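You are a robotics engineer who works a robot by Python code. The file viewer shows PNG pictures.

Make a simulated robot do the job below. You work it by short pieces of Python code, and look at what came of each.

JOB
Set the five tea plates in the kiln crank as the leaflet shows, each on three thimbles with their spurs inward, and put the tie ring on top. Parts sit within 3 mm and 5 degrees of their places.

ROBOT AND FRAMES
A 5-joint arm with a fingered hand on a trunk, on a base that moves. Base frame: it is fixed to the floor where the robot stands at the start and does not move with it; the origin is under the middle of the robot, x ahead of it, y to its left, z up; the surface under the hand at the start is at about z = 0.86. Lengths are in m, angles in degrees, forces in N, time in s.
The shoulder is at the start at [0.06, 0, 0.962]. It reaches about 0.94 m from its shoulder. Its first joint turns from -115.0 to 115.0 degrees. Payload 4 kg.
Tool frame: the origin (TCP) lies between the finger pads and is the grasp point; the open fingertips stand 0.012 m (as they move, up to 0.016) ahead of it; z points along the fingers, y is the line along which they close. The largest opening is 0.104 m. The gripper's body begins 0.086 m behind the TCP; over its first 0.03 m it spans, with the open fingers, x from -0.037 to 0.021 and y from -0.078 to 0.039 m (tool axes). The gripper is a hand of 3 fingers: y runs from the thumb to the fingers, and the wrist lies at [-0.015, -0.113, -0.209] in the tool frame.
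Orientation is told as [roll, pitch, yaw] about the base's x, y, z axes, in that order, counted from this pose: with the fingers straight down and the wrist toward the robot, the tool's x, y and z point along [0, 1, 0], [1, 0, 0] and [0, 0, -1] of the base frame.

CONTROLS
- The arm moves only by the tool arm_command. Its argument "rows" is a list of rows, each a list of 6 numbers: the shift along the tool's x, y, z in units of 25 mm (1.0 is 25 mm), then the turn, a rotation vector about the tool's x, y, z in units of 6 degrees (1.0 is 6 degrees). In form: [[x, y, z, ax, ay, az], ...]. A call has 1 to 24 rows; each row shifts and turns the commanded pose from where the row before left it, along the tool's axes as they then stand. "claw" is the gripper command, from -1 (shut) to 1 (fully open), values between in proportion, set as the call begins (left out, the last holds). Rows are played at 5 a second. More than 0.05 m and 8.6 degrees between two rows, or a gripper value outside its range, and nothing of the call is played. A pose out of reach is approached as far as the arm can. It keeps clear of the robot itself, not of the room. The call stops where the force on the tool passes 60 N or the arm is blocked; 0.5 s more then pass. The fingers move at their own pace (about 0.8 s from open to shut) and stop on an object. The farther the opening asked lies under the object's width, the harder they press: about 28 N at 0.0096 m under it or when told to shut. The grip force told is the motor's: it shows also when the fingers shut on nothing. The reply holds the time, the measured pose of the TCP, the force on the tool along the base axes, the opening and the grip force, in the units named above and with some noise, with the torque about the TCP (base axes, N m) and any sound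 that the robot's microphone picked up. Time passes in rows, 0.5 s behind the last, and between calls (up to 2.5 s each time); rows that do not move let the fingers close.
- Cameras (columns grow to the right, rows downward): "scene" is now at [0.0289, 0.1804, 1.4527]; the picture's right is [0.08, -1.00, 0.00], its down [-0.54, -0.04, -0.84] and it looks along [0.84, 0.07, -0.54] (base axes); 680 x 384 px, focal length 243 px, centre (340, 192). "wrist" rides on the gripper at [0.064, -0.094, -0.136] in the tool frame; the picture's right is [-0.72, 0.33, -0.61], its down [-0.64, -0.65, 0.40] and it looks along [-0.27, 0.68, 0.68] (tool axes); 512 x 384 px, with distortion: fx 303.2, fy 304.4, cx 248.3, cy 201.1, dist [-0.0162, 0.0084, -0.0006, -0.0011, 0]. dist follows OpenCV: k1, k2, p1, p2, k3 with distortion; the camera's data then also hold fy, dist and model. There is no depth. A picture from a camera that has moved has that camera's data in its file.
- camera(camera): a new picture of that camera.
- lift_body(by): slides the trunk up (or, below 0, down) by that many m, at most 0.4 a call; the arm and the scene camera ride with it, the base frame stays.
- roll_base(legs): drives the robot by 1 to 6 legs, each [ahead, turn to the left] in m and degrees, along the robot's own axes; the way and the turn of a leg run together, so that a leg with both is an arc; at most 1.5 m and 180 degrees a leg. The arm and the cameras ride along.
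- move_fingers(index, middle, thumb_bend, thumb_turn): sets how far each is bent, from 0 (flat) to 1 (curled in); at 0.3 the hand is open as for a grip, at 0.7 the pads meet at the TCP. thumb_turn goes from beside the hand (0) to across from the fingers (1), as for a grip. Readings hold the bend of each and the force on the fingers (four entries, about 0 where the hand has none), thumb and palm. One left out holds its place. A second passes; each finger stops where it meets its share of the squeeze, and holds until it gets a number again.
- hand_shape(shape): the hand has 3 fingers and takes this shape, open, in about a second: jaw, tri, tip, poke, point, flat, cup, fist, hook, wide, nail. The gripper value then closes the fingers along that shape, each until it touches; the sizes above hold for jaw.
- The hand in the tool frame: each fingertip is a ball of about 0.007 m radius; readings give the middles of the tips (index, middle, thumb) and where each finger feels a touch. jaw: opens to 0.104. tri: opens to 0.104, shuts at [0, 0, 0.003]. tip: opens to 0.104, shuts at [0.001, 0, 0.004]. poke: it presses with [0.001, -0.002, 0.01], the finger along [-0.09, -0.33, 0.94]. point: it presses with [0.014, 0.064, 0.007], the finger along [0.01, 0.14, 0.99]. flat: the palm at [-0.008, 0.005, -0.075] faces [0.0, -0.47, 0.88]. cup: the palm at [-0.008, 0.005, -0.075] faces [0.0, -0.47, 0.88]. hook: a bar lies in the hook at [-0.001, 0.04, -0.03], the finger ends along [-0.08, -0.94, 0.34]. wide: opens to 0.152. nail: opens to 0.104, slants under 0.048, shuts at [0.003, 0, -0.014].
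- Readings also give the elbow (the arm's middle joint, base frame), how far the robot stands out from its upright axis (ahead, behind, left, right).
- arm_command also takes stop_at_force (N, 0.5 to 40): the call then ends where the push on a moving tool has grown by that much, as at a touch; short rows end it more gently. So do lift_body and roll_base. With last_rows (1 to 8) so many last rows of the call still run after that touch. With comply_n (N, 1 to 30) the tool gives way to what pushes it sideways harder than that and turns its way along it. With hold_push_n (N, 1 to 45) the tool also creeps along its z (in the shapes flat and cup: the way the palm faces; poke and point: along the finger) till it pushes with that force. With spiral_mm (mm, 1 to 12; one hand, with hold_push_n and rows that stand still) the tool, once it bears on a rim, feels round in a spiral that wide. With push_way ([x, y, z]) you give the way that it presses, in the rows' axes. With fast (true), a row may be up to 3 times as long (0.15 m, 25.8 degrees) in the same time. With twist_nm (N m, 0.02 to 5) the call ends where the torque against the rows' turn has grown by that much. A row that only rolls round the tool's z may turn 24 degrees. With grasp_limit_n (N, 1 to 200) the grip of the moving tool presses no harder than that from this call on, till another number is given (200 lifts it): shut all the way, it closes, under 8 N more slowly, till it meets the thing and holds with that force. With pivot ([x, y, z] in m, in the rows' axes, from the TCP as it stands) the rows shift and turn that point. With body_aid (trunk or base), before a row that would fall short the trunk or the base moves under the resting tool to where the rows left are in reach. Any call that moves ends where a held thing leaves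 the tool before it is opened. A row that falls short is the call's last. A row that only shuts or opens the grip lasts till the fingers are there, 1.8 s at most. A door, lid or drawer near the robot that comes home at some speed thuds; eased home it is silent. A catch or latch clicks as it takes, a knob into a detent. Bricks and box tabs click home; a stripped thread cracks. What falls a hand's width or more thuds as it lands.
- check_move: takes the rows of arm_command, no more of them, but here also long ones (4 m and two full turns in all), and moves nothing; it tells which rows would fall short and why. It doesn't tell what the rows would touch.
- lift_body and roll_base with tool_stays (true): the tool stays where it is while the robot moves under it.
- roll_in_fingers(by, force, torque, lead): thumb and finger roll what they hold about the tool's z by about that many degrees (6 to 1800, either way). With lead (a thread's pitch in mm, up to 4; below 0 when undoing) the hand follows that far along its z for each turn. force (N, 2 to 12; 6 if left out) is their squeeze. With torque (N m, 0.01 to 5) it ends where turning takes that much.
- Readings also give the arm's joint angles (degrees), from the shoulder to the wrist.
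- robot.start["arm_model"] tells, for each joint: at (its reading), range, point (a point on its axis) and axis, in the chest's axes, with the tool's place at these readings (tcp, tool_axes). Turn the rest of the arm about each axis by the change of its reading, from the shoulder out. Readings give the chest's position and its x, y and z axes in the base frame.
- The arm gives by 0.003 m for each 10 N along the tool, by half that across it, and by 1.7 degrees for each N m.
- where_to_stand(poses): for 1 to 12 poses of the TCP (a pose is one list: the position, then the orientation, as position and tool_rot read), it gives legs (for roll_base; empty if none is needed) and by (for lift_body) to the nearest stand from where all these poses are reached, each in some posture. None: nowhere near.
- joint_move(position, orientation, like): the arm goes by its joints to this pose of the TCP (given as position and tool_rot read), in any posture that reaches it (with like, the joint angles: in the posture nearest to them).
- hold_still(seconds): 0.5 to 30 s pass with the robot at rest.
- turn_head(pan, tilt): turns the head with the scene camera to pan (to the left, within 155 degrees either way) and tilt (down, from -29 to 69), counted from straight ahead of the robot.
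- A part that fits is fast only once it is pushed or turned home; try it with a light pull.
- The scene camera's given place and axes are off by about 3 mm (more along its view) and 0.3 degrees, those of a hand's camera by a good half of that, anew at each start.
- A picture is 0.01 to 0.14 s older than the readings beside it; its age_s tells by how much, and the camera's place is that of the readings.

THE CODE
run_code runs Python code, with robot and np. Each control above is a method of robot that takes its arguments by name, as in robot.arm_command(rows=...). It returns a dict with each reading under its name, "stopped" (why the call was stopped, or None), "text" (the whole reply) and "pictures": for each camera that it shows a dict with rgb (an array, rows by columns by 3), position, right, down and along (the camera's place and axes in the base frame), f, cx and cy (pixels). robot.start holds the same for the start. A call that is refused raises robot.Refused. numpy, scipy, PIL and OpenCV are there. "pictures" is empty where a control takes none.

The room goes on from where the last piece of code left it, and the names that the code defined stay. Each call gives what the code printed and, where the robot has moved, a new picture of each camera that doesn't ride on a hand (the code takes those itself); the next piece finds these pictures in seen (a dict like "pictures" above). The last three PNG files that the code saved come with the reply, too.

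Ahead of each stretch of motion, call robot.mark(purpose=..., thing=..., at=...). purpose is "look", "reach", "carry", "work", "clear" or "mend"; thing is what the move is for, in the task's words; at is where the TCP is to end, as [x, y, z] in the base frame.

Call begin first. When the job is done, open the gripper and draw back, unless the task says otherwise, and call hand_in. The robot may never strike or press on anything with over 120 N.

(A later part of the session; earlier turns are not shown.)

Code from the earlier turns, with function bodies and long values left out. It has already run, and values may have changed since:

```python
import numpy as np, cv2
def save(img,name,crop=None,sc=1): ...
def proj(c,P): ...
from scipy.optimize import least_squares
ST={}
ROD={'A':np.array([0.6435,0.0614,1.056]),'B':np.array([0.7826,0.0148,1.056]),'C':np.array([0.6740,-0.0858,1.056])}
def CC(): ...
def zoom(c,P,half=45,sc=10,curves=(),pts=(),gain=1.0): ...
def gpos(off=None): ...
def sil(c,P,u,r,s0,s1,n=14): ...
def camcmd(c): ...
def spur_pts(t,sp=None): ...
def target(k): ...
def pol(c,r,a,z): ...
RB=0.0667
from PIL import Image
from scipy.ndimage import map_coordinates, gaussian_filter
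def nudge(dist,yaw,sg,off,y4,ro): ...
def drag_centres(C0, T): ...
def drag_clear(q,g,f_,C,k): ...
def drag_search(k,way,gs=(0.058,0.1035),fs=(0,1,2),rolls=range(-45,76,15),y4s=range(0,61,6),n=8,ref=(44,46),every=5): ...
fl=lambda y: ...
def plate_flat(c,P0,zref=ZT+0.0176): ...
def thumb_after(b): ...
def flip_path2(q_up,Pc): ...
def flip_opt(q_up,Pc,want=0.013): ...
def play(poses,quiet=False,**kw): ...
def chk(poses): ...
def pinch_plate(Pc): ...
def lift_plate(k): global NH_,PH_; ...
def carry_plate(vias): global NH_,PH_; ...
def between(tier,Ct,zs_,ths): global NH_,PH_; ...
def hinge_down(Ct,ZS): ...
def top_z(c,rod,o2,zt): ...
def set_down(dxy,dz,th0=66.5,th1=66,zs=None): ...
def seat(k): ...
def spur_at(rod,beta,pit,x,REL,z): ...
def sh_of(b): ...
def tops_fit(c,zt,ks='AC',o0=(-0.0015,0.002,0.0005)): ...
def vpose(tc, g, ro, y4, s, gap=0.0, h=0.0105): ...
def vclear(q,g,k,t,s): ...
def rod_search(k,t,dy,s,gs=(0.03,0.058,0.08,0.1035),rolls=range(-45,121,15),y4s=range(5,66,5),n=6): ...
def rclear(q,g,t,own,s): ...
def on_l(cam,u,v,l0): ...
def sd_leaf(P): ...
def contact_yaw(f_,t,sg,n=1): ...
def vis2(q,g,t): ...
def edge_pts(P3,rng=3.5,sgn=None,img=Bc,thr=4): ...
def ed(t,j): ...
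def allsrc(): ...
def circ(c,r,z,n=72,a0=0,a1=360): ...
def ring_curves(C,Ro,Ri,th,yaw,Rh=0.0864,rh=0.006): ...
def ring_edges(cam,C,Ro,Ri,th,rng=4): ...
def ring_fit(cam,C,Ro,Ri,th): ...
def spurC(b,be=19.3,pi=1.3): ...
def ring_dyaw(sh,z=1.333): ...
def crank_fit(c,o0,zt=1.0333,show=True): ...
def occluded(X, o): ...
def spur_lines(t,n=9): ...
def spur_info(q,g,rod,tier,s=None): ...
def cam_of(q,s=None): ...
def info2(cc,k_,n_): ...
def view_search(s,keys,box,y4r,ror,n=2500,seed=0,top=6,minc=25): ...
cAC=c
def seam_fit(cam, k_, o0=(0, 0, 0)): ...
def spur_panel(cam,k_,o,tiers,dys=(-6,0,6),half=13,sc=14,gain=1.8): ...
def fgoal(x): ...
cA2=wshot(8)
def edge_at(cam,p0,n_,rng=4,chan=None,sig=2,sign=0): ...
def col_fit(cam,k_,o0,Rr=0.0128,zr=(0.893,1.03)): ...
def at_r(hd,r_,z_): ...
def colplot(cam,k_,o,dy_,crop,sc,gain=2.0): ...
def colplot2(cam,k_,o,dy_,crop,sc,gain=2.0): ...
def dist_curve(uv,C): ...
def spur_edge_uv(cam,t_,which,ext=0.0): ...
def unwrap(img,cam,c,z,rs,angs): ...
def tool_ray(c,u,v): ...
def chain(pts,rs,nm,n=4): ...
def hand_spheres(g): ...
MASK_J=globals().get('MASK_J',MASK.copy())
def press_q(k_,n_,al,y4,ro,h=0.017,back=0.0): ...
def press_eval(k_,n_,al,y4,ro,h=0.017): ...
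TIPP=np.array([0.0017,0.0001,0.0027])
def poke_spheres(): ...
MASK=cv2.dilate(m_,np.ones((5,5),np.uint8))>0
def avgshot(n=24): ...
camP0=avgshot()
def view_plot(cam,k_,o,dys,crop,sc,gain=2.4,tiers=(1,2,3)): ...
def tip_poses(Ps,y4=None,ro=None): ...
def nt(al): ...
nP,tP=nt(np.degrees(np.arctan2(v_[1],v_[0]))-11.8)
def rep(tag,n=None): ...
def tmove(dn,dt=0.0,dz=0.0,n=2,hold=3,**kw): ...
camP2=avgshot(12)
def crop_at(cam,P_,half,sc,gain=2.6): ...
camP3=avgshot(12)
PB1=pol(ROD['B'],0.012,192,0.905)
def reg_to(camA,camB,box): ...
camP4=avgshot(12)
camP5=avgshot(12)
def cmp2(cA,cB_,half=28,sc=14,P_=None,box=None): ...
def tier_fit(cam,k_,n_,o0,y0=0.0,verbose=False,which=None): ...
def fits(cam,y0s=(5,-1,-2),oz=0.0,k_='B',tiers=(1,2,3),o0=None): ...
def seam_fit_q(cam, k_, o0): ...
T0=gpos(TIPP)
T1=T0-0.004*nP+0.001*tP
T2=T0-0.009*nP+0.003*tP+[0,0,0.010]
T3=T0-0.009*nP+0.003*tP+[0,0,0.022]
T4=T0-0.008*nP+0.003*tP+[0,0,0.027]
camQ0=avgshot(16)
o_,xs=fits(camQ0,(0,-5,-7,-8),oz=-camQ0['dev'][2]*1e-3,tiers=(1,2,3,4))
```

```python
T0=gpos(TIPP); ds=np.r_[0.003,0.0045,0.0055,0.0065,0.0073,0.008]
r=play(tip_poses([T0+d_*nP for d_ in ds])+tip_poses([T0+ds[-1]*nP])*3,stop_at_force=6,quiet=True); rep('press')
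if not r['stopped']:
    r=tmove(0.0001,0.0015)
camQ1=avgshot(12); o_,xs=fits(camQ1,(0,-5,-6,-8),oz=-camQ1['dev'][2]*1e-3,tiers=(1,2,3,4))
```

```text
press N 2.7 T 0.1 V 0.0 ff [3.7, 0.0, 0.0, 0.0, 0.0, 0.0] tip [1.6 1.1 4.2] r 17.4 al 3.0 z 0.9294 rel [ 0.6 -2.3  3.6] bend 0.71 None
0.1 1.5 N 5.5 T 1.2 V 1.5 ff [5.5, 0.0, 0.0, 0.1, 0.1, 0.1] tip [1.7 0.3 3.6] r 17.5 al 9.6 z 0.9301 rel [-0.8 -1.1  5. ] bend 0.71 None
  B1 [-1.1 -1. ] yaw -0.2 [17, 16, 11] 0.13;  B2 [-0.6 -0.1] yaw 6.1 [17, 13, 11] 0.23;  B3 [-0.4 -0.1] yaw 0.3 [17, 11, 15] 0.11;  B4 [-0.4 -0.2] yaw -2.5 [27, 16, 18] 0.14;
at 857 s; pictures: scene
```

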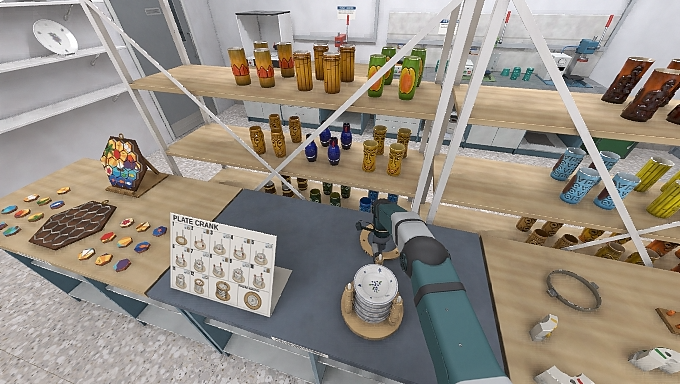

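```python
def view_plot2(cam,k_,xs,oz,crop,sc,gain=2.4,tiers=(1,2,3,4),dys=None):
    x0,y0,x1,y1=crop; im=cv2.resize(cam['avg'][y0:y1,x0:x1],None,fx=sc,fy=sc,interpolation=cv2.INTER_LANCZOS4); im=np.clip((im-15)*gain,0,255).astype(np.uint8)
    if xs is None: return im
    cpos=np.array(cam['position']); v_=cpos-ROD[k_]; az=np.degrees(np.arctan2(v_[1],v_[0]))
    for i,(n_,x) in enumerate(zip(tiers,xs)):
        o=np.r_[x[:2],oz]; t_=np.r_[np.r_[ROD[k_][:2],0.8833+0.03*(n_-1)]+o,target(k_)+(x[2] if dys is None else dys[i])]; X=np.concatenate(spur_lines(t_,24)[:3]); X=X[~occluded(X-o,cpos-o)]
        X=np.r_[X,circ(t_,0.0129,t_[2]+0.0003,24,az-80,az+80),np.concatenate(sil(cam,t_[:3],np.array([0,0,1.]),0.013,0.002,0.028,8))]
        for u,v in proj(cam,X): cv2.circle(im,(int((u-x0+.5)*sc),int((v-y0+.5)*sc)),1,[(255,0,0),(0,255,0),(0,128,255),(255,0,255),(0,255,255)][n_-1],-1)
    return im
oz=-camQ1['dev'][2]*1e-3
Image.fromarray(np.hstack([view_plot2(camQ1,'B',None,oz,(180,230,235,340),11),view_plot2(camQ1,'B',xs,oz,(180,230,235,340),11,dys=(0,0,0,0)),view_plot2(camQ1,'B',xs,oz,(180,230,235,340),11)])).save('a.png')
for y0 in (0,2,4): print(tier_fit(camQ1,'B',2,o_,y0))
```

```text
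(array([-6.73589438e-04, -1.12952163e-04,  5.88062609e+00]), [17, 13, 9], np.float64(0.18405993727656828))
(array([-6.74111769e-04, -1.12967285e-04,  6.06312404e+00]), [17, 13, 9], np.float64(0.21877665581102884))
(array([-6.57392710e-04, -8.56316790e-05,  6.08794571e+00]), [17, 13, 9], np.float64(0.18730627939140443))
at 857 s; pictures: a.png
```

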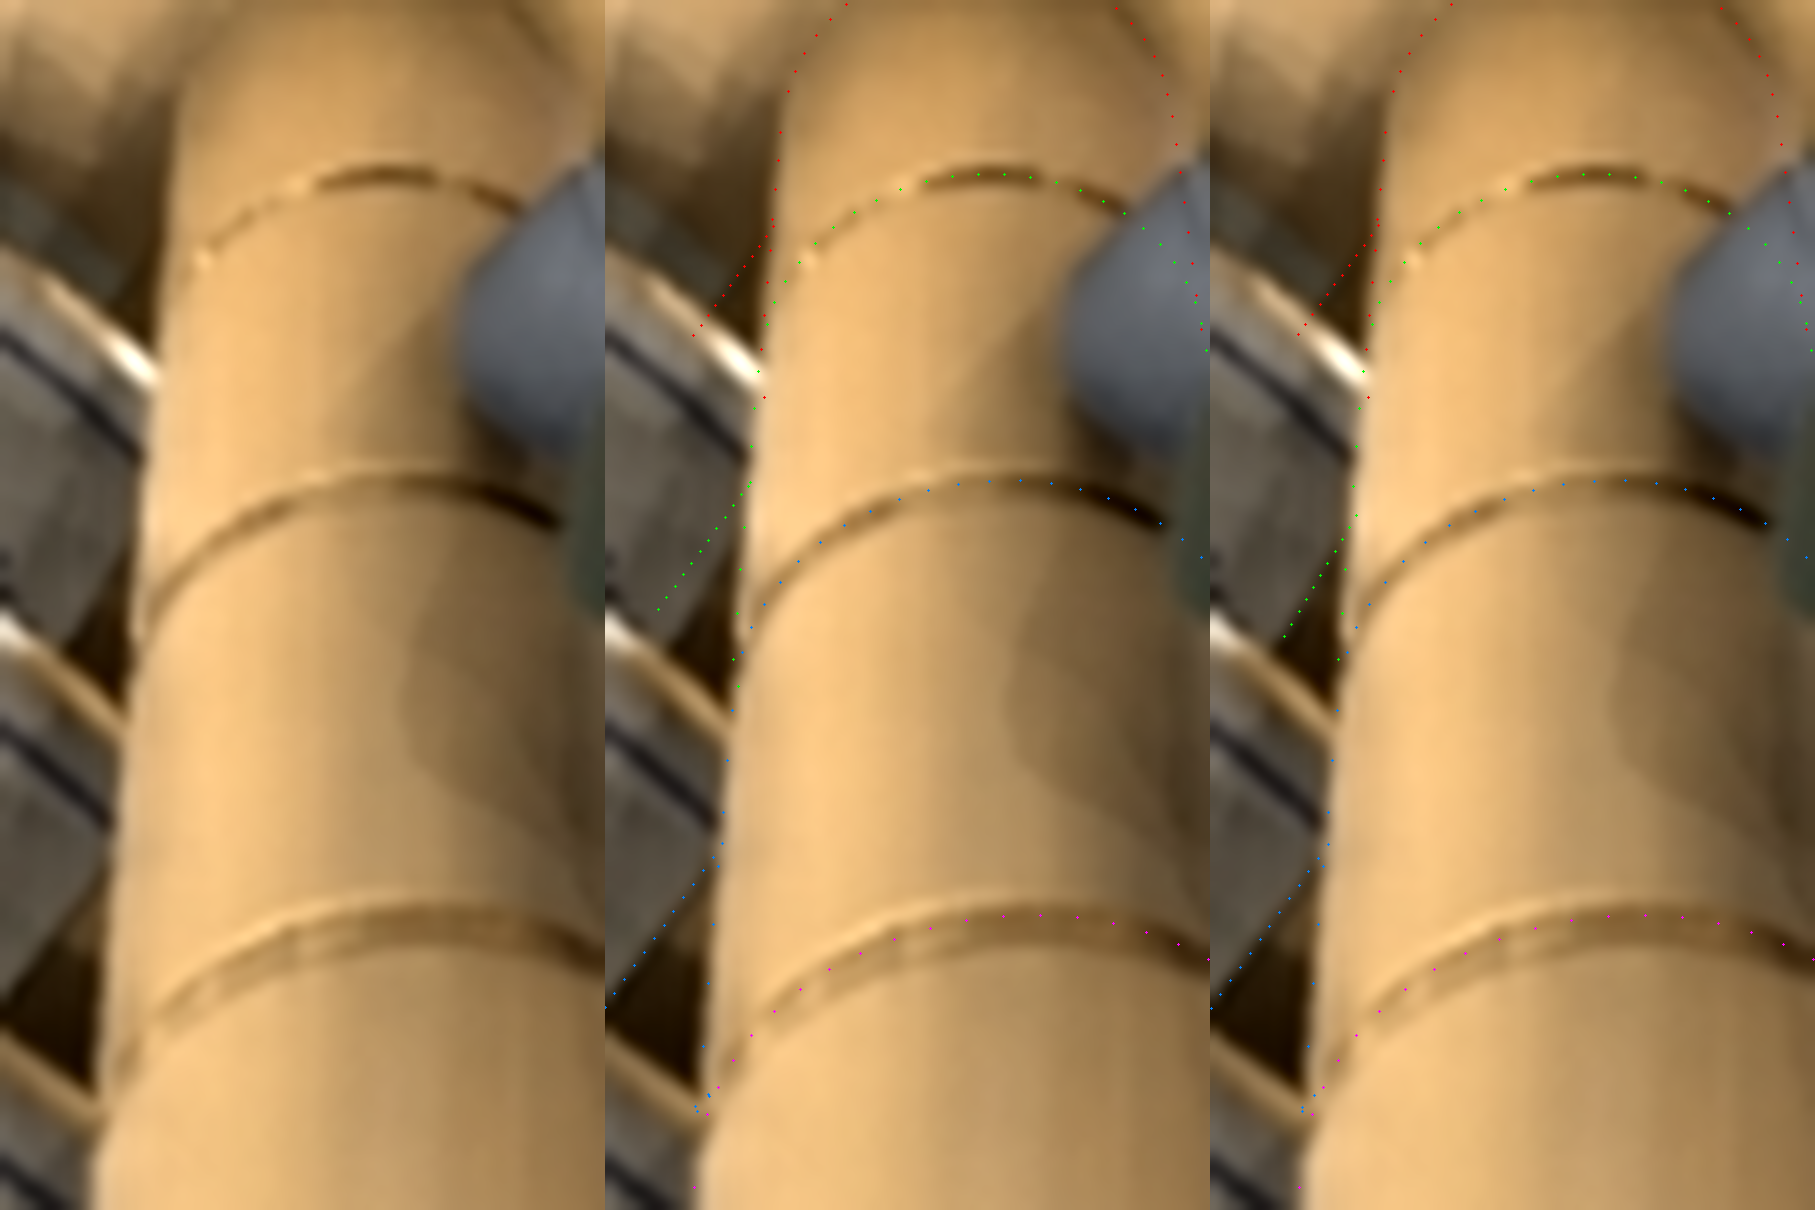

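```python
def meas(y0s,tiers=(1,2,3,4),n=10,k_='B'):
    c_=avgshot(n); o_,xs=fits(c_,y0s,oz=-c_['dev'][2]*1e-3,tiers=tiers,k_=k_); return c_,xs
r=tmove(0.0,-0.001); camQ2,xs=meas((0,5,0,-3))
if xs[1][2]>3.5:
    r=tmove(0.0,-0.0008); camQ3,xs=meas((0,4,0,-3))
```

```text
0.0 -1.0 N 4.9 T -0.7 V 0.1 ff [6.1, 0.1, 0.1, 0.0, 0.0, 0.0] tip [ 2.3 -0.8  2.5] r 19.6 al 12.5 z 0.9319 rel [-1.2  0.2  5.9] bend 0.72 None
  B1 [-1.1 -1.1] yaw -1.3 [17, 15, 10] 0.14;  B2 [-0.7 -0.3] yaw 5.8 [17, 13, 8] 0.25;  B3 [-0.4 -0.2] yaw -0.4 [17, 12, 15] 0.11;  B4 [-0.4 -0.4] yaw -3.9 [26, 16, 18] 0.21;
0.0 -0.8 N 7.9 T 1.1 V 1.9 ff [8.0, 0.1, 0.0, 0.0, 0.1, 0.0] tip [ 3.9 -8.2 -1.3] r 18.2 al 18.3 z 0.9412 rel [-2.9  0.5  8.1] bend 0.74 None
  B1 [-3.  -2.6] yaw -1.7 [17, 16, 10] 0.14;  B2 [-2.5 -1.6] yaw 4.0 [17, 12, 10] 0.14;  B3 [-2.3 -1.5] yaw -1.8 [17, 11, 15] 0.1;  B4 [-2.1 -1.4] yaw -4.2 [25, 16, 19] 0.19;
at 860 s; pictures: scene
```

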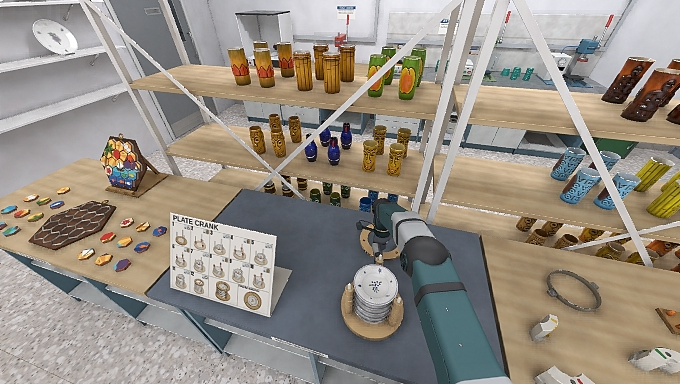

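```python
print(ST['r']['text']); print(camQ2['dev'],camQ3['dev'])
T0=gpos(TIPP); r=play(tip_poses([T0-0.003*nP,T0-0.007*nP,T0-0.011*nP,T0-0.011*nP]),quiet=True); rep('off'); print(r['fingertips'],r['bend'])
camQ4,xs=meas((0,4,-1,-4),n=16); print(camQ4['dev']); save(camQ4['rgb'],'a.png',sc=2)
```

```text
t: 860.2
position: [0.804, 0.0237, 0.9339]
tool_rot: [-7.1, 56.2, 15.7]
wrist_force: [6.3, 4.6, -1.7]
mean force: [7.38, 3.08, -2.11]
ft_torque: [0.02, -0.01, 0.0]
finger_gap: 0.0
grip_force: 0.1
shape: poke
bend: [0.74, 0.93, 1.0, 1.0]
finger forces: [8.0, 0.1, 0.0, 0.0, 0.1, 0.0]
fingertips: [[0.0039, -0.0082, -0.0013], [-0.0088, -0.0038, -0.0474], [0.0056, -0.0035, -0.0409]]
touch: [[0.001, -0.0077, 0.0068], -, -]
joint angles: [-27.0, 76.2, 0.0, 45.8, 0.0, 77.6, 11.8]
elbow: [0.6409, -0.1096, 1.3005]
joints allow a turn about the tool's z of: [0.0, 0.0]
trunk travel left (down, up): [-0.771, 0.219]
robot x, y, heading: [0.2919, -0.2954, 5.8]
stands out: [0.709, 0.286, 0.381, 0.326]
chest position: [0.295, -0.298, 1.2571]
chest axes: [[0.995, 0.1001, -0.0009], [-0.1001, 0.995, -0.0003], [0.0009, 0.0004, 1.0]]
head pan, tilt: [21.9, 39.9]
[1.62355545 0.70116708 0.64818107] [2.85924067 3.02161587 1.72418843]
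off N 0.4 T -0.1 V 0.2 ff [0.0, 0.1, 0.0, 0.0, 0.1, 0.0] tip [ 2.2 -1.   3.2] r 26.2 al 9.1 z 0.9339 rel None bend 0.71 None
[[0.0022, -0.001, 0.0032], [-0.0088, -0.0038, -0.0474], [0.0056, -0.0035, -0.0409]] [0.71, 0.93, 1.0, 1.0]
  B1 [ 0.4 -1. ] yaw -0.7 [20, 15, 9] 0.14;  B2 [ 1.  -0.4] yaw 3.5 [17, 13, 10] 0.13;  B3 [ 1.1 -0.1] yaw -1.5 [17, 16, 15] 0.1;  B4 [1.3 0. ] yaw -4.2 [18, 16, 16] 0.21;
[-0.10014651 -0.23968738  1.29021683]
at 862 s; pictures: scene, a.png
```

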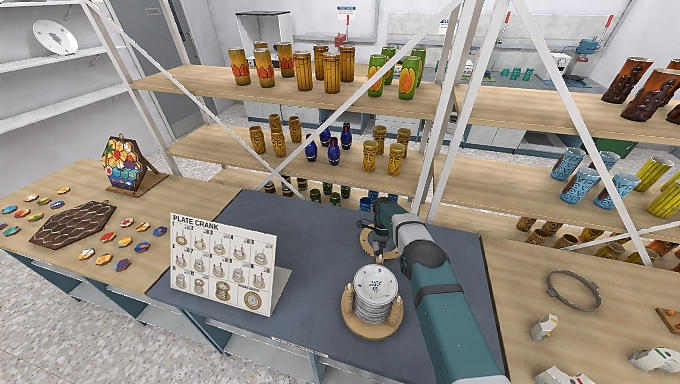

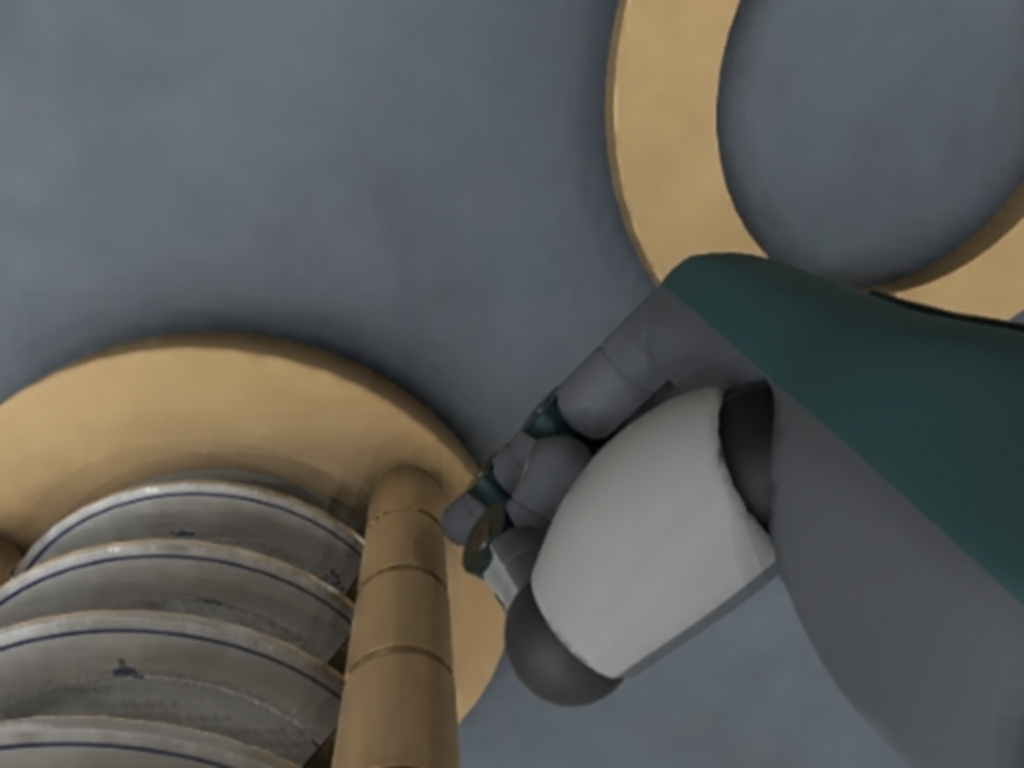

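```python
T0=gpos(TIPP); Tb=T0-0.0025*tP-[0,0,0.005]
ps=tip_poses([T0+0.001*nP-0.0015*tP-[0,0,0.003],Tb+0.004*nP,Tb+0.006*nP,Tb+0.0072*nP,Tb+0.008*nP])
r=play(ps+[ps[-1]]*3,stop_at_force=4.5,quiet=True); rep('press'); camQ5,xs=meas((0,3,-1,-4))
```

```text
press N 0.4 T -0.1 V -0.1 ff [0.0, 0.0, 0.1, 0.0, 0.1, 0.0] tip [1.4 1.1 3.5] r 20.0 al -6.7 z 0.9261 rel None bend 0.71 None
  B1 [ 0. -0.] yaw 0.0 [17, 14, 10] 0.31;  B2 [0.1 0.2] yaw 4.0 [17, 14, 9] 0.13;  B3 [0.1 0.3] yaw -1.7 [17, 15, 15] 0.11;  B4 [0.2 0.4] yaw -4.6 [21, 16, 19] 0.18;
at 863 s; pictures: scene
```

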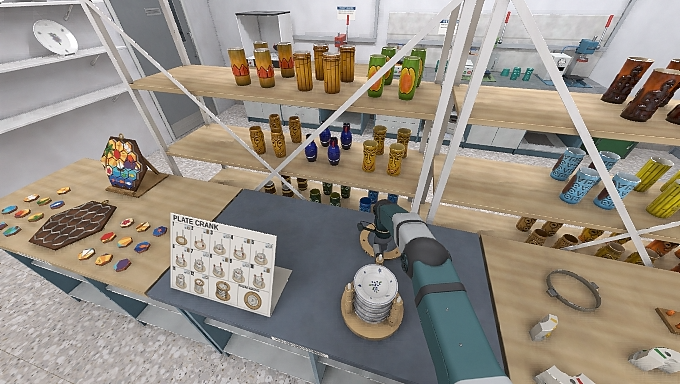

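```python
nP,tP=nt(-6)
r=tmove(0.0021); camQ6,xs=meas((0,3,-1,-4))
for i in range(3):
    if xs[1][2]<1.9 or ST['r']['bend'][0]>0.72 or ST['r']['finger forces'][0]>5.5: break
    r=tmove(0.0003 if ST['r']['finger forces'][0]<2.8 else 0.0,-0.0006,n=1); camQ7,xs=meas((0,2,-2,-5))
```

```text
2.1 0.0 N 1.6 T 0.2 V -0.3 ff [1.8, 0.0, 0.0, 0.0, 0.0, 0.0] tip [1.4 1.1 3.5] r 18.2 al -2.7 z 0.9263 rel [ 1.1 -3.1  4.8] bend 0.71 None
  B1 [-0.7 -0.4] yaw -0.0 [17, 16, 8] 0.12;  B2 [-0.3  0.1] yaw 4.6 [17, 13, 9] 0.13;  B3 [-0.3  0.2] yaw -1.1 [17, 14, 14] 0.1;  B4 [-0.2  0.3] yaw -3.7 [22, 16, 19] 0.18;
0.3 -0.6 N 2.7 T 0.1 V 0.2 ff [2.8, 0.0, 0.0, 0.0, 0.0, 0.1] tip [1.9 0.5 2.5] r 18.6 al -1.0 z 0.9271 rel [ 2.3 -3.2  5. ] bend 0.71 None
  B1 [-0.9 -1. ] yaw 0.1 [17, 15, 7] 0.12;  B2 [-0.5 -0.4] yaw 4.6 [17, 14, 9] 0.16;  B3 [-0.5 -0.3] yaw -1.2 [17, 14, 14] 0.1;  B4 [-0.3 -0.2] yaw -3.5 [21, 16, 19] 0.15;
0.0 -0.6 N 2.6 T -0.2 V 0.5 ff [2.4, 0.1, 0.1, 0.1, 0.1, 0.1] tip [1.9 0.5 2.5] r 17.7 al -3.7 z 0.9279 rel [ 2.7 -3.1  5. ] bend 0.71 None
  B1 [-1.  -0.7] yaw -0.9 [17, 15, 10] 0.07;  B2 [-0.4  0.2] yaw 4.2 [17, 14, 9] 0.13;  B3 [-0.5  0.1] yaw -1.5 [17, 14, 14] 0.13;  B4 [-0.3  0.2] yaw -4.3 [23, 16, 19] 0.15;
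0.3 -0.6 N 3.4 T -1.0 V -0.0 ff [3.2, 0.0, 0.1, 0.0, 0.0, 0.0] tip [2.  1.  2.8] r 18.3 al -6.6 z 0.9274 rel [ 2.  -1.1  6.1] bend 0.71 None
  B1 [-0.7  0.2] yaw -0.8 [17, 15, 10] 0.11;  B2 [-0.2  0.9] yaw 3.8 [17, 15, 9] 0.17;  B3 [-0.2  0.9] yaw -1.6 [17, 14, 14] 0.13;  B4 [-0.2  1. ] yaw -4.3 [23, 16, 19] 0.22;
at 868 s; pictures: scene
```

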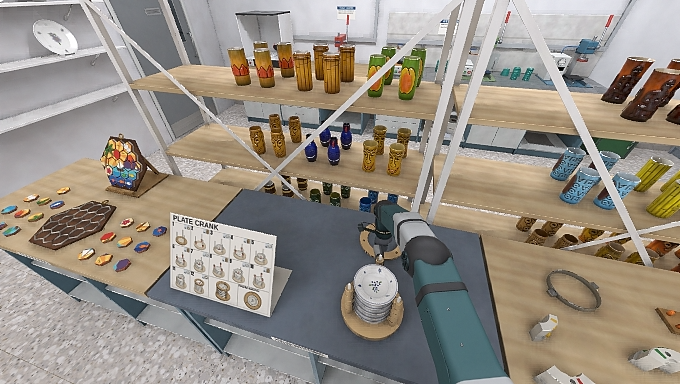

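```python
for i in range(3):
    if xs[1][2]<1.9 or ST['r']['bend'][0]>0.72 or ST['r']['finger forces'][0]>5.5: break
    r=tmove(0.0002 if ST['r']['finger forces'][0]<3.5 else 0.0,-0.0006,n=1); camQ7,xs=meas((0,2,-2,-5))
```

```text
0.2 -0.6 N 2.6 T 0.2 V 0.6 ff [3.0, 0.0, 0.0, 0.0, 0.0, 0.0] tip [2.  2.4 2.5] r 19.2 al -5.9 z 0.9259 rel [ 0.7 -3.3  5.7] bend 0.7 None
  B1 [-0.6 -0.3] yaw -0.4 [17, 16, 10] 0.12;  B2 [-0.4  0.1] yaw 3.6 [17, 15, 9] 0.15;  B3 [-0.3  0.3] yaw -1.9 [17, 14, 14] 0.1;  B4 [-0.1  0.5] yaw -4.1 [23, 16, 19] 0.19;
0.2 -0.6 N 4.8 T 0.6 V 1.4 ff [5.3, 0.0, 0.0, 0.0, 0.0, 0.1] tip [2.9 0.8 3.2] r 16.9 al -2.8 z 0.9252 rel [1.  0.5 6.3] bend 0.71 None
  B1 [-1.3 -0.8] yaw -0.9 [17, 16, 8] 0.14;  B2 [-0.9  0. ] yaw 3.7 [17, 14, 9] 0.13;  B3 [-0.8  0.1] yaw -1.8 [17, 15, 14] 0.11;  B4 [-0.6  0.2] yaw -4.4 [22, 16, 19] 0.16;
0.0 -0.6 N 5.5 T 0.2 V 2.0 ff [5.2, 0.1, 0.1, 0.0, 0.0, 0.0] tip [ 3.3 -1.2  2.1] r 16.5 al -2.4 z 0.9273 rel [ 0.9 -3.   3.7] bend 0.71 None
  B1 [-1. -1.] yaw -1.8 [17, 15, 10] 0.18;  B2 [-0.7 -0.4] yaw 3.3 [17, 14, 9] 0.13;  B3 [-0.4 -0.1] yaw -1.9 [17, 14, 14] 0.11;  B4 [-0.4 -0.1] yaw -4.7 [22, 16, 19] 0.24;
at 872 s; pictures: scene
```

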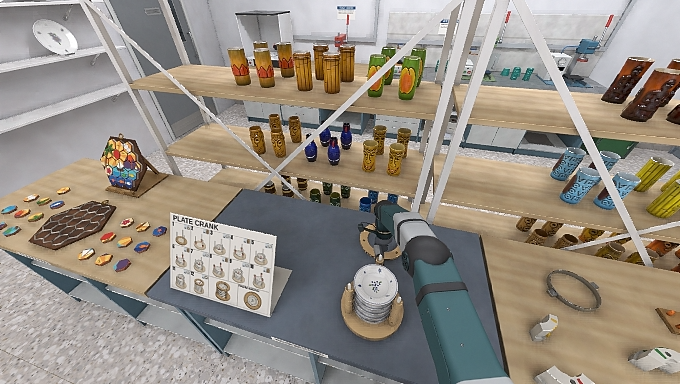

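```python
print(((ST['p']-ST['cmd'][0])*1e3).round(1))
r=tmove(-0.0002,-0.0013,n=2,hold=2); camQ8,xs=meas((0,2,-2,-5)); print(((ST['p']-ST['cmd'][0])*1e3).round(1))
```

```text
[0.8 1.9 1. ]
-0.2 -1.3 N 4.8 T -2.1 V 0.0 ff [4.5, 0.1, 0.1, 0.0, 0.1, 0.0] tip [ 2.2 -0.2  2.8] r 17.8 al -13.1 z 0.9254 rel [ 1.6 -1.   5.5] bend 0.71 None
  B1 [-1.3 -2.2] yaw -0.7 [17, 16, 10] 0.12;  B2 [-0.8 -1.4] yaw 2.8 [17, 15, 9] 0.1;  B3 [-0.7 -1.5] yaw -1.3 [17, 15, 14] 0.11;  B4 [-0.6 -1.5] yaw -3.8 [22, 16, 19] 0.12;
[1.5 1.2 0.2]
at 873 s; pictures: scene
```

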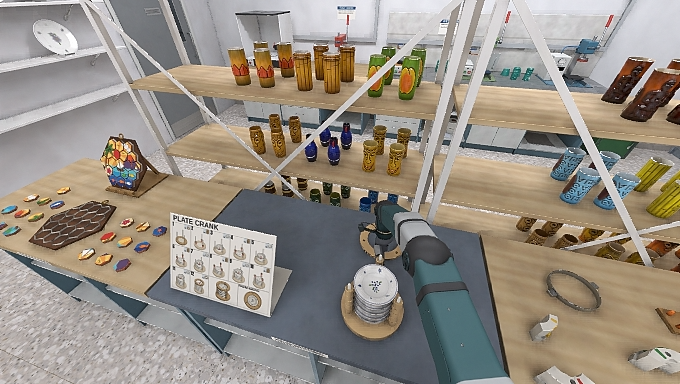

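```python
nP,tP=nt(-12)
r=tmove(0.0,-0.0006,n=1,hold=2); camQ9,xs=meas((0,1,-2,-5))
```

```text
0.0 -0.6 N 4.3 T -1.5 V 0.2 ff [5.2, 0.0, 0.0, 0.0, 0.0, 0.0] tip [ 2.2 -0.2  2.8] r 17.5 al -13.8 z 0.9256 rel [ 1.7 -1.7  4.7] bend 0.71 None
  B1 [-1.2 -2.7] yaw -1.0 [17, 15, 10] 0.15;  B2 [-0.7 -1.9] yaw 2.5 [17, 15, 10] 0.18;  B3 [-0.5 -1.9] yaw -1.5 [17, 15, 14] 0.12;  B4 [-0.3 -1.8] yaw -3.7 [23, 16, 19] 0.11;
at 874 s; pictures: scene
```

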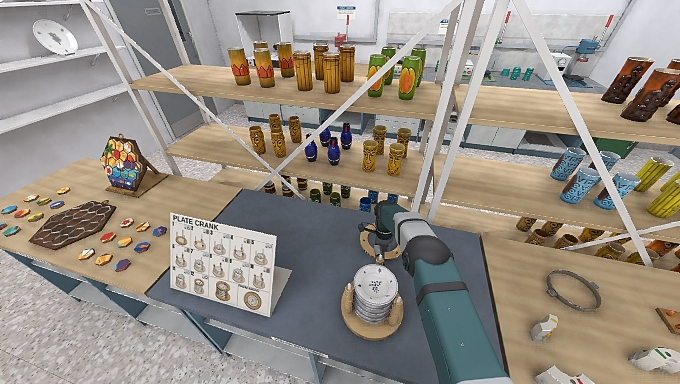

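```python
r=tmove(0.0,-0.0009,n=1,hold=2); camQ10,xs=meas((0,1,-2,-5))
```

```text
0.0 -0.9 N 3.9 T -2.4 V -1.0 ff [4.1, 0.0, 0.0, 0.0, 0.0, 0.0] tip [ 2.2 -0.2  2.8] r 17.2 al -19.1 z 0.9266 rel [1.9 0.  4.8] bend 0.71 None
  B1 [-0.5 -1.8] yaw -0.4 [17, 15, 9] 0.12;  B2 [-0. -1.] yaw 1.0 [17, 16, 11] 0.13;  B3 [ 0.1 -1. ] yaw -2.3 [17, 15, 14] 0.11;  B4 [ 0.4 -0.8] yaw -4.9 [23, 16, 19] 0.13;
at 875 s; pictures: scene
```

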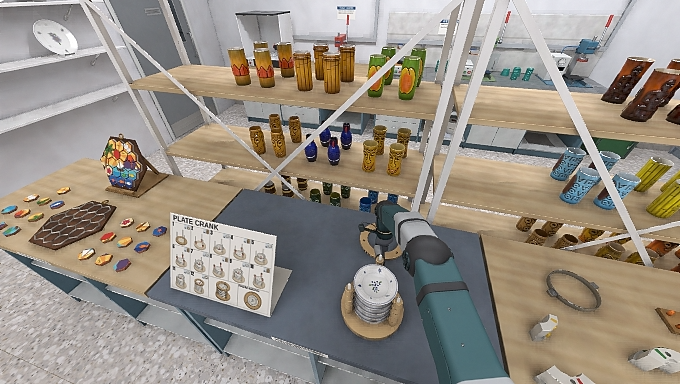

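```python
T0=gpos(TIPP); nO,tO=nt(-19); nP,tP=nt(5)
Tg=pol(ROD['B'],0.0245,5+11.8,0.988)
robot.mark(purpose="mend",thing="fourth thimble on the far rod (turn its spur inward)",at=(ST['p']+Tg-T0).round(3).tolist())
Ta=T0-0.009*nO; Tm_=pol(ROD['B'],0.029,-6+11.8,0.955); Tn_=pol(ROD['B'],0.027,1+11.8,0.98)
r=play(tip_poses([T0-0.003*nO,Ta,(Ta+Tm_)/2,Tm_,Tn_,Tg]),quiet=True); rep('up')
camR0,xs=meas((0,1,-2,-5,0),tiers=(1,2,3,4,5),n=16); print(camR0['dev']); oz=-camR0['dev'][2]*1e-3
Image.fromarray(np.hstack([view_plot2(camR0,'B',None,oz,(150,180,260,384),5),view_plot2(camR0,'B',xs,oz,(150,180,260,384),5,tiers=(1,2,3,4,5))])).save('a.png')
```

```text
up N -0.3 T 0.4 V -0.9 ff [0.0, 0.0, 0.1, 0.0, 0.0, 0.0] tip [3.3 0.  2.9] r 23.6 al 8.5 z 0.9882 rel None bend 0.71 None
  B1 [2.  0.2] yaw -2.7 [17, 16, 6] 0.2;  B2 [2.2 0.8] yaw 0.2 [17, 12, 10] 0.19;  B3 [2.3 0.8] yaw -2.3 [18, 15, 11] 0.12;  B4 [2.3 0.7] yaw -5.5 [17, 13, 15] 0.12;  B5 [2.5 1.2] yaw -1.9 [31, 14, 15] 0.18;
[-0.10275171  1.08910392 -0.97216994]
at 876 s; pictures: scene, a.png
```

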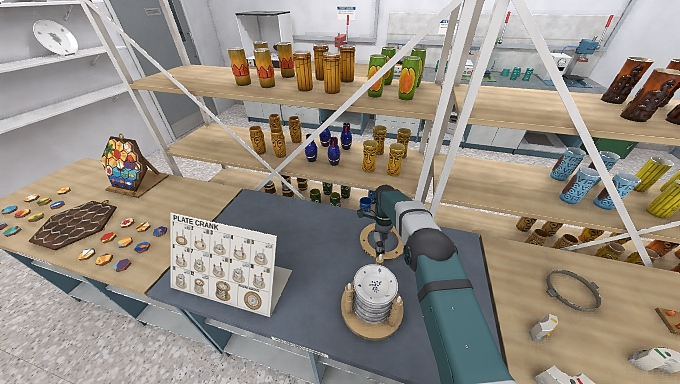

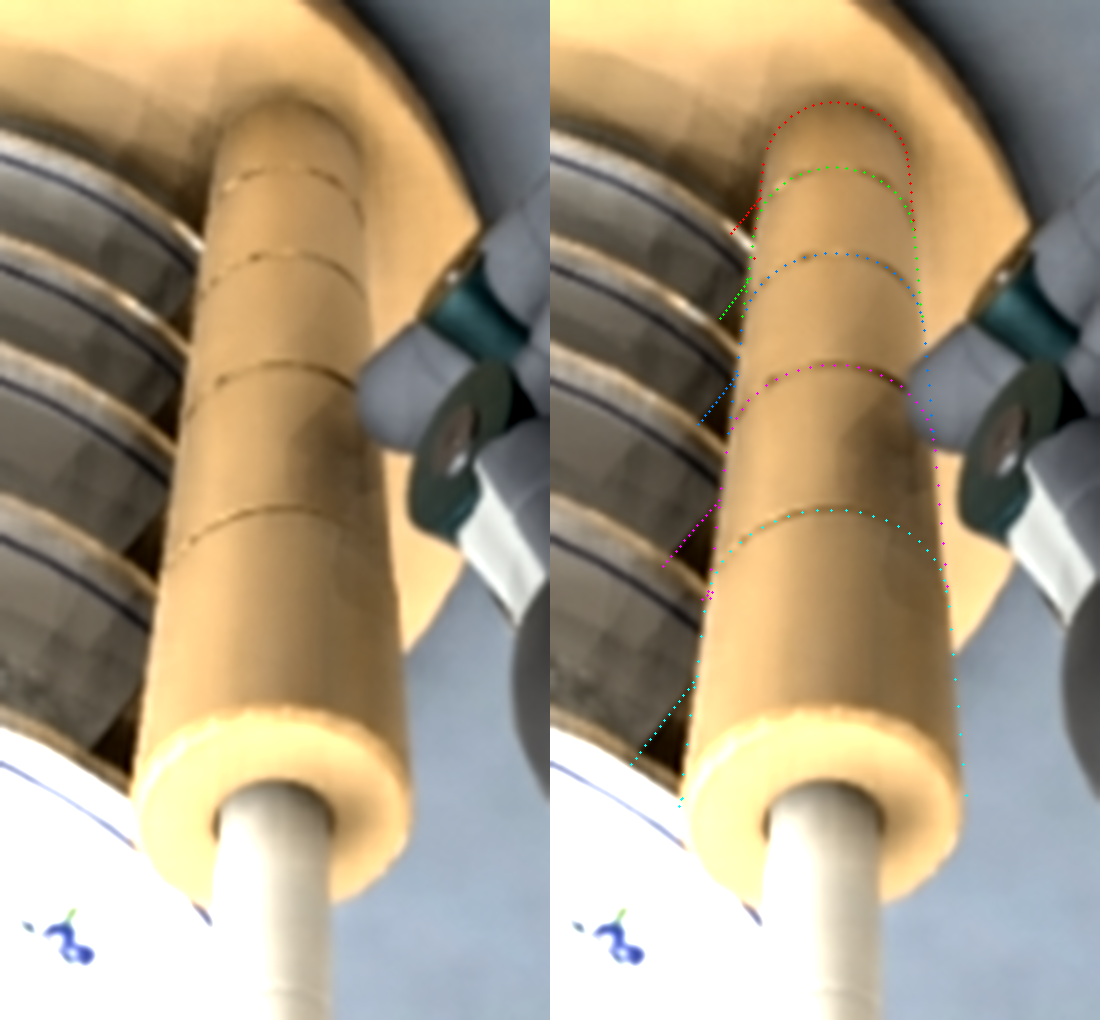

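```python
nP,tP=nt(7); T0=gpos(TIPP)
ps=tip_poses([T0+0.003*nP,T0+0.0048*nP,T0+0.0058*nP]); r=play(ps+[ps[-1]]*2,quiet=True); rep('press')
camR1,xs=meas((-2,-5,-2),tiers=(3,4,5))
for i in range(3):
    if xs[1][2]>-2.6 or ST['r']['bend'][0]>0.72 or ST['r']['finger forces'][0]>5.5: break
    r=tmove(0.0005 if ST['r']['finger forces'][0]<2 else 0.0,0.0008,n=1,hold=2); camR2,xs=meas((-2,-3,-1),tiers=(3,4,5))
```

```text
press N -0.0 T -0.2 V 0.2 ff [0.2, 0.0, 0.0, 0.1, 0.0, 0.0] tip [2.8 1.5 2.8] r 19.3 al 8.7 z 0.9889 rel None bend 0.71 None
  B3 [ 1.3 -0.2] yaw -2.4 [17, 12, 12] 0.14;  B4 [ 1.3 -0.3] yaw -5.0 [17, 12, 14] 0.11;  B5 [ 1.2 -0. ] yaw -1.5 [31, 11, 15] 0.12;
0.5 0.8 N 0.7 T 0.2 V 0.5 ff [0.7, 0.0, 0.0, 0.0, 0.0, 0.0] tip [0.9 0.6 2.8] r 18.5 al 8.0 z 0.9890 rel [ 2.2 -1.9  4.2] bend 0.71 None
  B3 [ 1.4 -0.3] yaw -1.6 [17, 16, 12] 0.14;  B4 [ 1.4 -0.4] yaw -4.3 [17, 12, 14] 0.13;  B5 [ 1.5 -0.2] yaw -1.2 [32, 12, 15] 0.12;
0.5 0.8 N 0.7 T 0.1 V -0.1 ff [0.8, 0.0, 0.0, 0.0, 0.1, 0.0] tip [0.9 0.6 2.8] r 18.5 al 8.0 z 0.9889 rel [ 0.6 -3.9  5. ] bend 0.71 None
  B3 [0.8 0.3] yaw -1.7 [17, 16, 12] 0.12;  B4 [0.8 0.2] yaw -4.4 [17, 12, 14] 0.12;  B5 [0.9 0.4] yaw -1.2 [32, 12, 15] 0.13;
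0.5 0.8 N 1.7 T 0.7 V -0.3 ff [1.7, 0.1, 0.1, 0.1, 0.1, 0.0] tip [0.9 0.6 2.8] r 17.8 al 10.1 z 0.9892 rel [ 1.1 -2.7  5.2] bend 0.71 None
  B3 [0.9 0.6] yaw -1.5 [17, 16, 12] 0.11;  B4 [0.8 0.4] yaw -4.2 [17, 11, 14] 0.12;  B5 [1.  0.9] yaw -0.9 [32, 11, 15] 0.16;
at 880 s; pictures: scene
```

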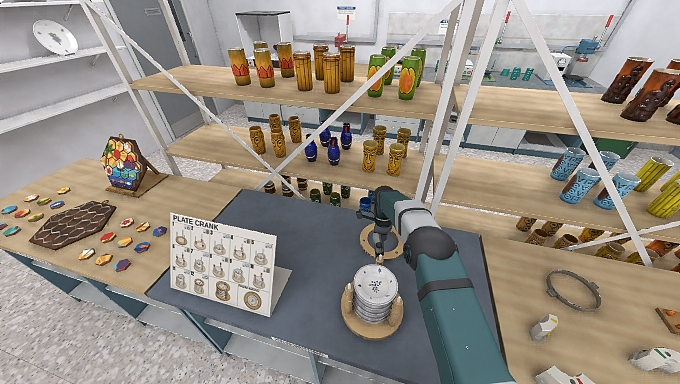

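```python
nP,tP=nt(11)
for i in range(3):
    if xs[1][2]>-2.3 or ST['r']['bend'][0]>0.72 or ST['r']['finger forces'][0]>5.5: break
    r=tmove(0.0005 if ST['r']['finger forces'][0]<2.5 else 0.0,0.0007,n=1,hold=2); camR2,xs=meas((-2,-3,-1),tiers=(3,4,5))
```

```text
0.5 0.7 N 2.6 T 0.9 V -0.1 ff [1.8, 0.0, 0.1, 0.0, 0.0, 0.0] tip [0.9 0.6 2.8] r 17.7 al 16.3 z 0.9885 rel [ 0.  -2.6  5.1] bend 0.71 None
  B3 [ 1.  -0.2] yaw -2.4 [17, 16, 12] 0.13;  B4 [ 0.7 -0.5] yaw -2.6 [17, 11, 13] 0.04;  B5 [ 0.8 -0.3] yaw 0.2 [31, 11, 15] 0.13;
0.5 0.7 N 1.8 T 0.4 V 0.5 ff [2.4, 0.0, 0.0, 0.0, 0.0, 0.0] tip [0.9 0.6 2.8] r 17.6 al 16.9 z 0.9887 rel [ 0.  -3.1  4.9] bend 0.71 None
  B3 [0.5 0. ] yaw -2.0 [17, 14, 12] 0.15;  B4 [ 0.2 -0.2] yaw -2.1 [17, 10, 13] 0.12;  B5 [ 0.4 -0.1] yaw -0.1 [31, 11, 15] 0.13;
at 881 s; pictures: scene
```

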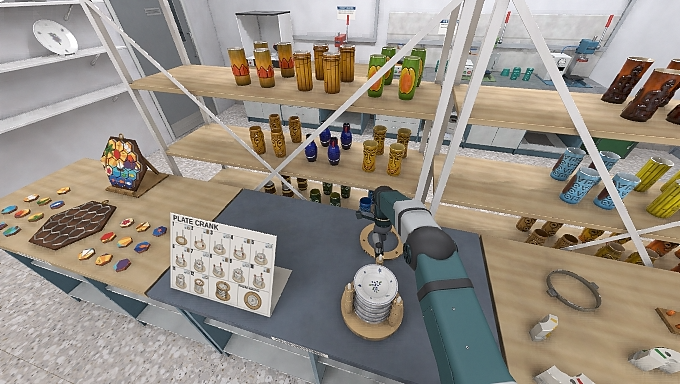

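```python
T0=gpos(TIPP); nO,tO=nt(17)
robot.mark(purpose="clear",thing="fourth thimble on the far rod",at=(ST['p']-0.016*nO+[0,0,0.004]).round(3).tolist())
r=play(tip_poses([T0-0.003*nO,T0-0.009*nO,T0-0.016*nO+[0,0,0.004]]),quiet=True); rep('off')
camR3,xs=meas((0,1,-2,-2,0),tiers=(1,2,3,4,5),n=16); save(camR3['rgb'],'a.png',sc=2)
MASK_P=MASK.copy(); MASK=MASK_J
def as_avg(c):
    cam=camcmd(c); cam['rgb']=c['rgb']; cam['avg']=c['rgb'].astype(np.float32); cam['dev']=c['dev']; return cam
for nm,c_,k_ in (('A2',cA2,'A'),('AC',cAC,'A'),('AC',cAC,'C')):
    cam_=as_avg(c_); o_=seam_fit(cam_,k_,-np.array(c_['dev'])*1e-3); print(nm,k_,[round(info2(cam_,k_,n_),1) for n_ in range(1,6)])
    for n_ in range(1,6):
        x,cnt,md=tier_fit(cam_,k_,n_,o_,0.0); print('   ',n_,(x[:2]*1e3).round(1),round(x[2],1),cnt,round(md,2))
MASK=MASK_P
```

```text
off N -0.5 T 0.5 V -0.8 ff [0.0, 0.0, 0.0, 0.0, 0.1, 0.1] tip [0.9 0.6 2.8] r 32.5 al 12.7 z 0.9936 rel None bend 0.71 None
  B1 [1.4 1.1] yaw -2.7 [17, 16, 5] 0.06;  B2 [1.8 1.8] yaw 1.2 [16, 15, 9] 0.13;  B3 [1.7 1.9] yaw -1.3 [17, 16, 12] 0.14;  B4 [1.5 1.7] yaw -2.6 [17, 16, 14] 0.12;  B5 [1.6 2. ] yaw 0.1 [31, 15, 15] 0.2;
A [-1.6 -0.3  0.5] [(1, 18, 0.14), (2, 18, -0.04), (3, 19, 0.02), (4, 20, 0.1)]
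A2 A [2.2, 2.1, 2.0, 2.0, 1.9]
    1 [-0.8 -0.6] -4.3 [15, 5, 19] 0.21
    2 [-2.3 -0.9] -0.4 [21, 16, 21] 0.11
    3 [-1.8 -1. ] -1.9 [34, 16, 25] 0.12
    4 [-1.9 -0.3] -0.7 [28, 16, 30] 0.15
    5 [-1.5 -0.5] 1.6 [19, 16, 30] 0.29
A [-1.4  1.   0.6] [(1, 7, -0.14), (2, 8, 0.64), (3, 5, -1.09), (4, 5, 0.04)]
AC A [1.0, 1.0, 1.0, 1.1, 1.0]
    1 [0.  2.5] 0.0 [6, 6, 0] 0.14
    2 [-1.6  1. ] -7.3 [5, 6, 4] 0.12
    3 [-1.8  0.6] -4.2 [5, 6, 6] 0.17
    4 [-0.9  1.8] -0.6 [4, 5, 11] 0.09
    5 [-1.5  1. ] 5.3 [5, 6, 11] 0.12
C [ 2.  1. -1.] [(1, 17, -0.17), (2, 18, 0.09), (3, 16, 0.16), (4, 13, -0.53)]
AC C [0.9, 0.9, 1.0, 1.0, 1.1]
    1 [2.2 1.7] 7.2 [15, 16, 3] 0.12
    2 [2.1 1.2] 3.2 [16, 16, 12] 0.27
    3 [1.7 1.1] 2.5 [26, 15, 15] 0.14
    4 [1.4 0.9] -0.9 [18, 15, 16] 0.12
    5 [2.  0.4] 1.3 [26, 16, 18] 0.21
at 882 s; pictures: scene, a.png
```

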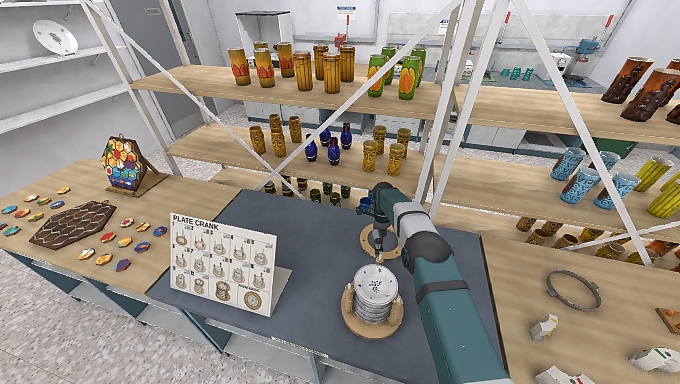

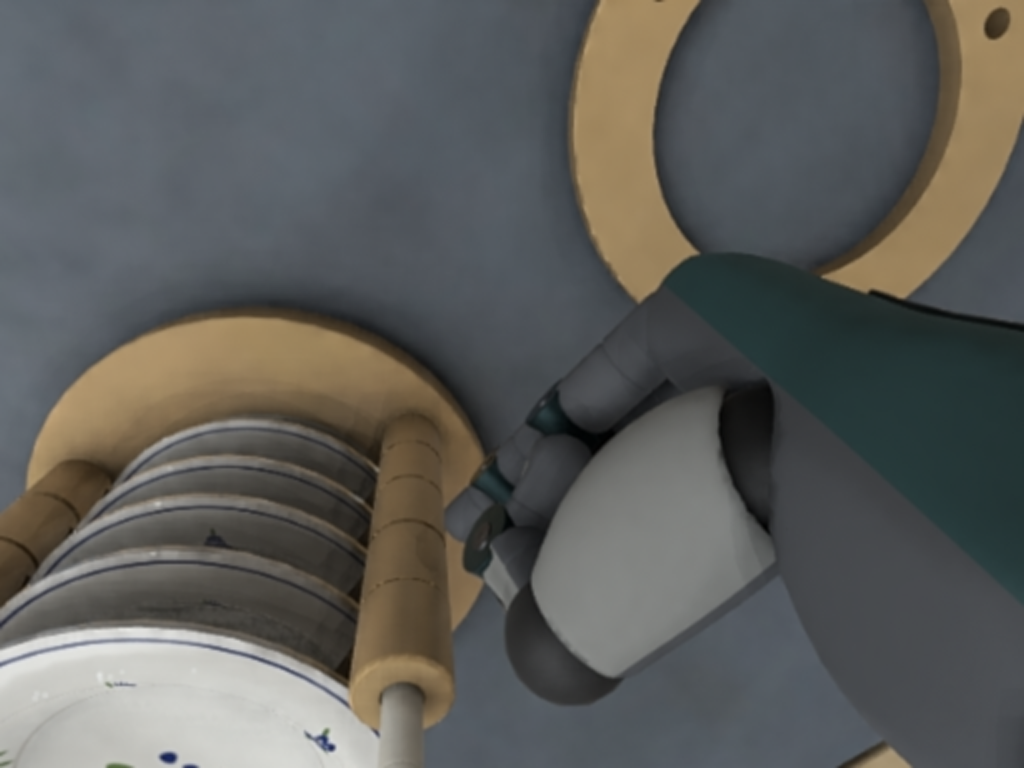

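```python
def blue_fit(cam,o,tiers=(1,2,3,4,5),zoff=0.0012,show=None):
    A=cam['avg']; Lum=A.mean(2); cpos=np.array(cam['position']); res={}; cur=[]
    for n_ in tiers:
        z_=0.9025+0.03*(n_-1)+zoff+o[2]; x=np.zeros(2)
        for rng in (4,1.5):
            obs=[]
            for a_ in np.arange(0,360,3):
                P_=pol(CC()[:2]+o[:2]+x,RB,a_,z_); p0=proj(cam,P_)[0]
                if not(4<p0[0]<507 and 4<p0[1]<379) or MASK[int(p0[1]),int(p0[0])] or (P_-cpos)@cam['along']<0.03: continue
                dirn=(cpos-P_)/np.linalg.norm(cpos-P_); ring_=np.array([pol(CC()[:2],RB+e,a_+f,z_-o[2]+0.0015) for e,f in ((0,0),(-0.002,0),(0,3),(0,-3))])
                if occluded(ring_,cpos-o).any(): continue
                tt=proj(cam,pol(CC()[:2]+o[:2]+x,RB,a_+1,z_))[0]-p0; nn=np.array([tt[1],-tt[0]])/np.linalg.norm(tt); ss=np.arange(-rng-1.5,rng+1.5,0.125); X=p0+ss[:,None]*nn
                v=gaussian_filter(np.log(map_coordinates(A[...,0],X.T[::-1],order=1)+5)-0.6*np.log(map_coordinates(A[...,2],X.T[::-1],order=1)+5),4); d2=np.gradient(np.gradient(v))*64; i=np.argmax(d2[8:-8])+8
                if d2[i]>0.03: obs.append((a_,nn,X[i]))
            if len(obs)<6: break
            sol=least_squares(lambda x:np.r_[[(proj(cam,pol(CC()[:2]+o[:2]+x,RB,a_,z_))[0]-X_)@nn for a_,nn,X_ in obs],x*100],x,loss='cauchy',f_scale=0.3,x_scale=1e-3); x=sol.x
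        if len(obs)>=6: print('  plate',n_,'base xy',(x*1e3).round(1),'n',len(obs),'arc',obs[0][0],obs[-1][0],'res',np.median(np.abs(sol.fun)).round(2)); res[n_]=x; cur.append(np.array([pol(CC()[:2]+o[:2]+x,RB,a_,z_) for a_,_,_ in obs]))
    return res,cur
oz=-camR3['dev'][2]*1e-3; o_=np.r_[np.mean([x[:2] for x in xs],0),oz]; print(o_*1e3,RB)
res,cur=blue_fit(camR3,o_)
Image.fromarray(zoom(camR3,np.r_[CC()[:2]+[0.03,0.05],0.96][None],120,5,curves=cur+[circ(CC()[:2]+o_[:2],0.116,0.8833+oz,120),circ(ROD['A'][:2]+o_[:2],0.0129,0.9133+oz,30),circ(ROD['A'][:2]+o_[:2],0.0129,0.8833+oz,30)],gain=1.6)).save('a.png')
```

```text
[ 1.59025308  1.68014118 -1.10900236] 0.0667
  plate 1 base xy [0.6 2.1] n 30 arc 15 102 res 0.08
  plate 2 base xy [-1.   0.4] n 30 arc 15 102 res 0.07
  plate 3 base xy [0.8 0.5] n 32 arc 15 108 res 0.09
  plate 4 base xy [1.5 0.9] n 30 arc 15 102 res 0.08
  plate 5 base xy [1.8 0.8] n 27 arc 0 84 res 0.12
at 882 s; pictures: a.png
```

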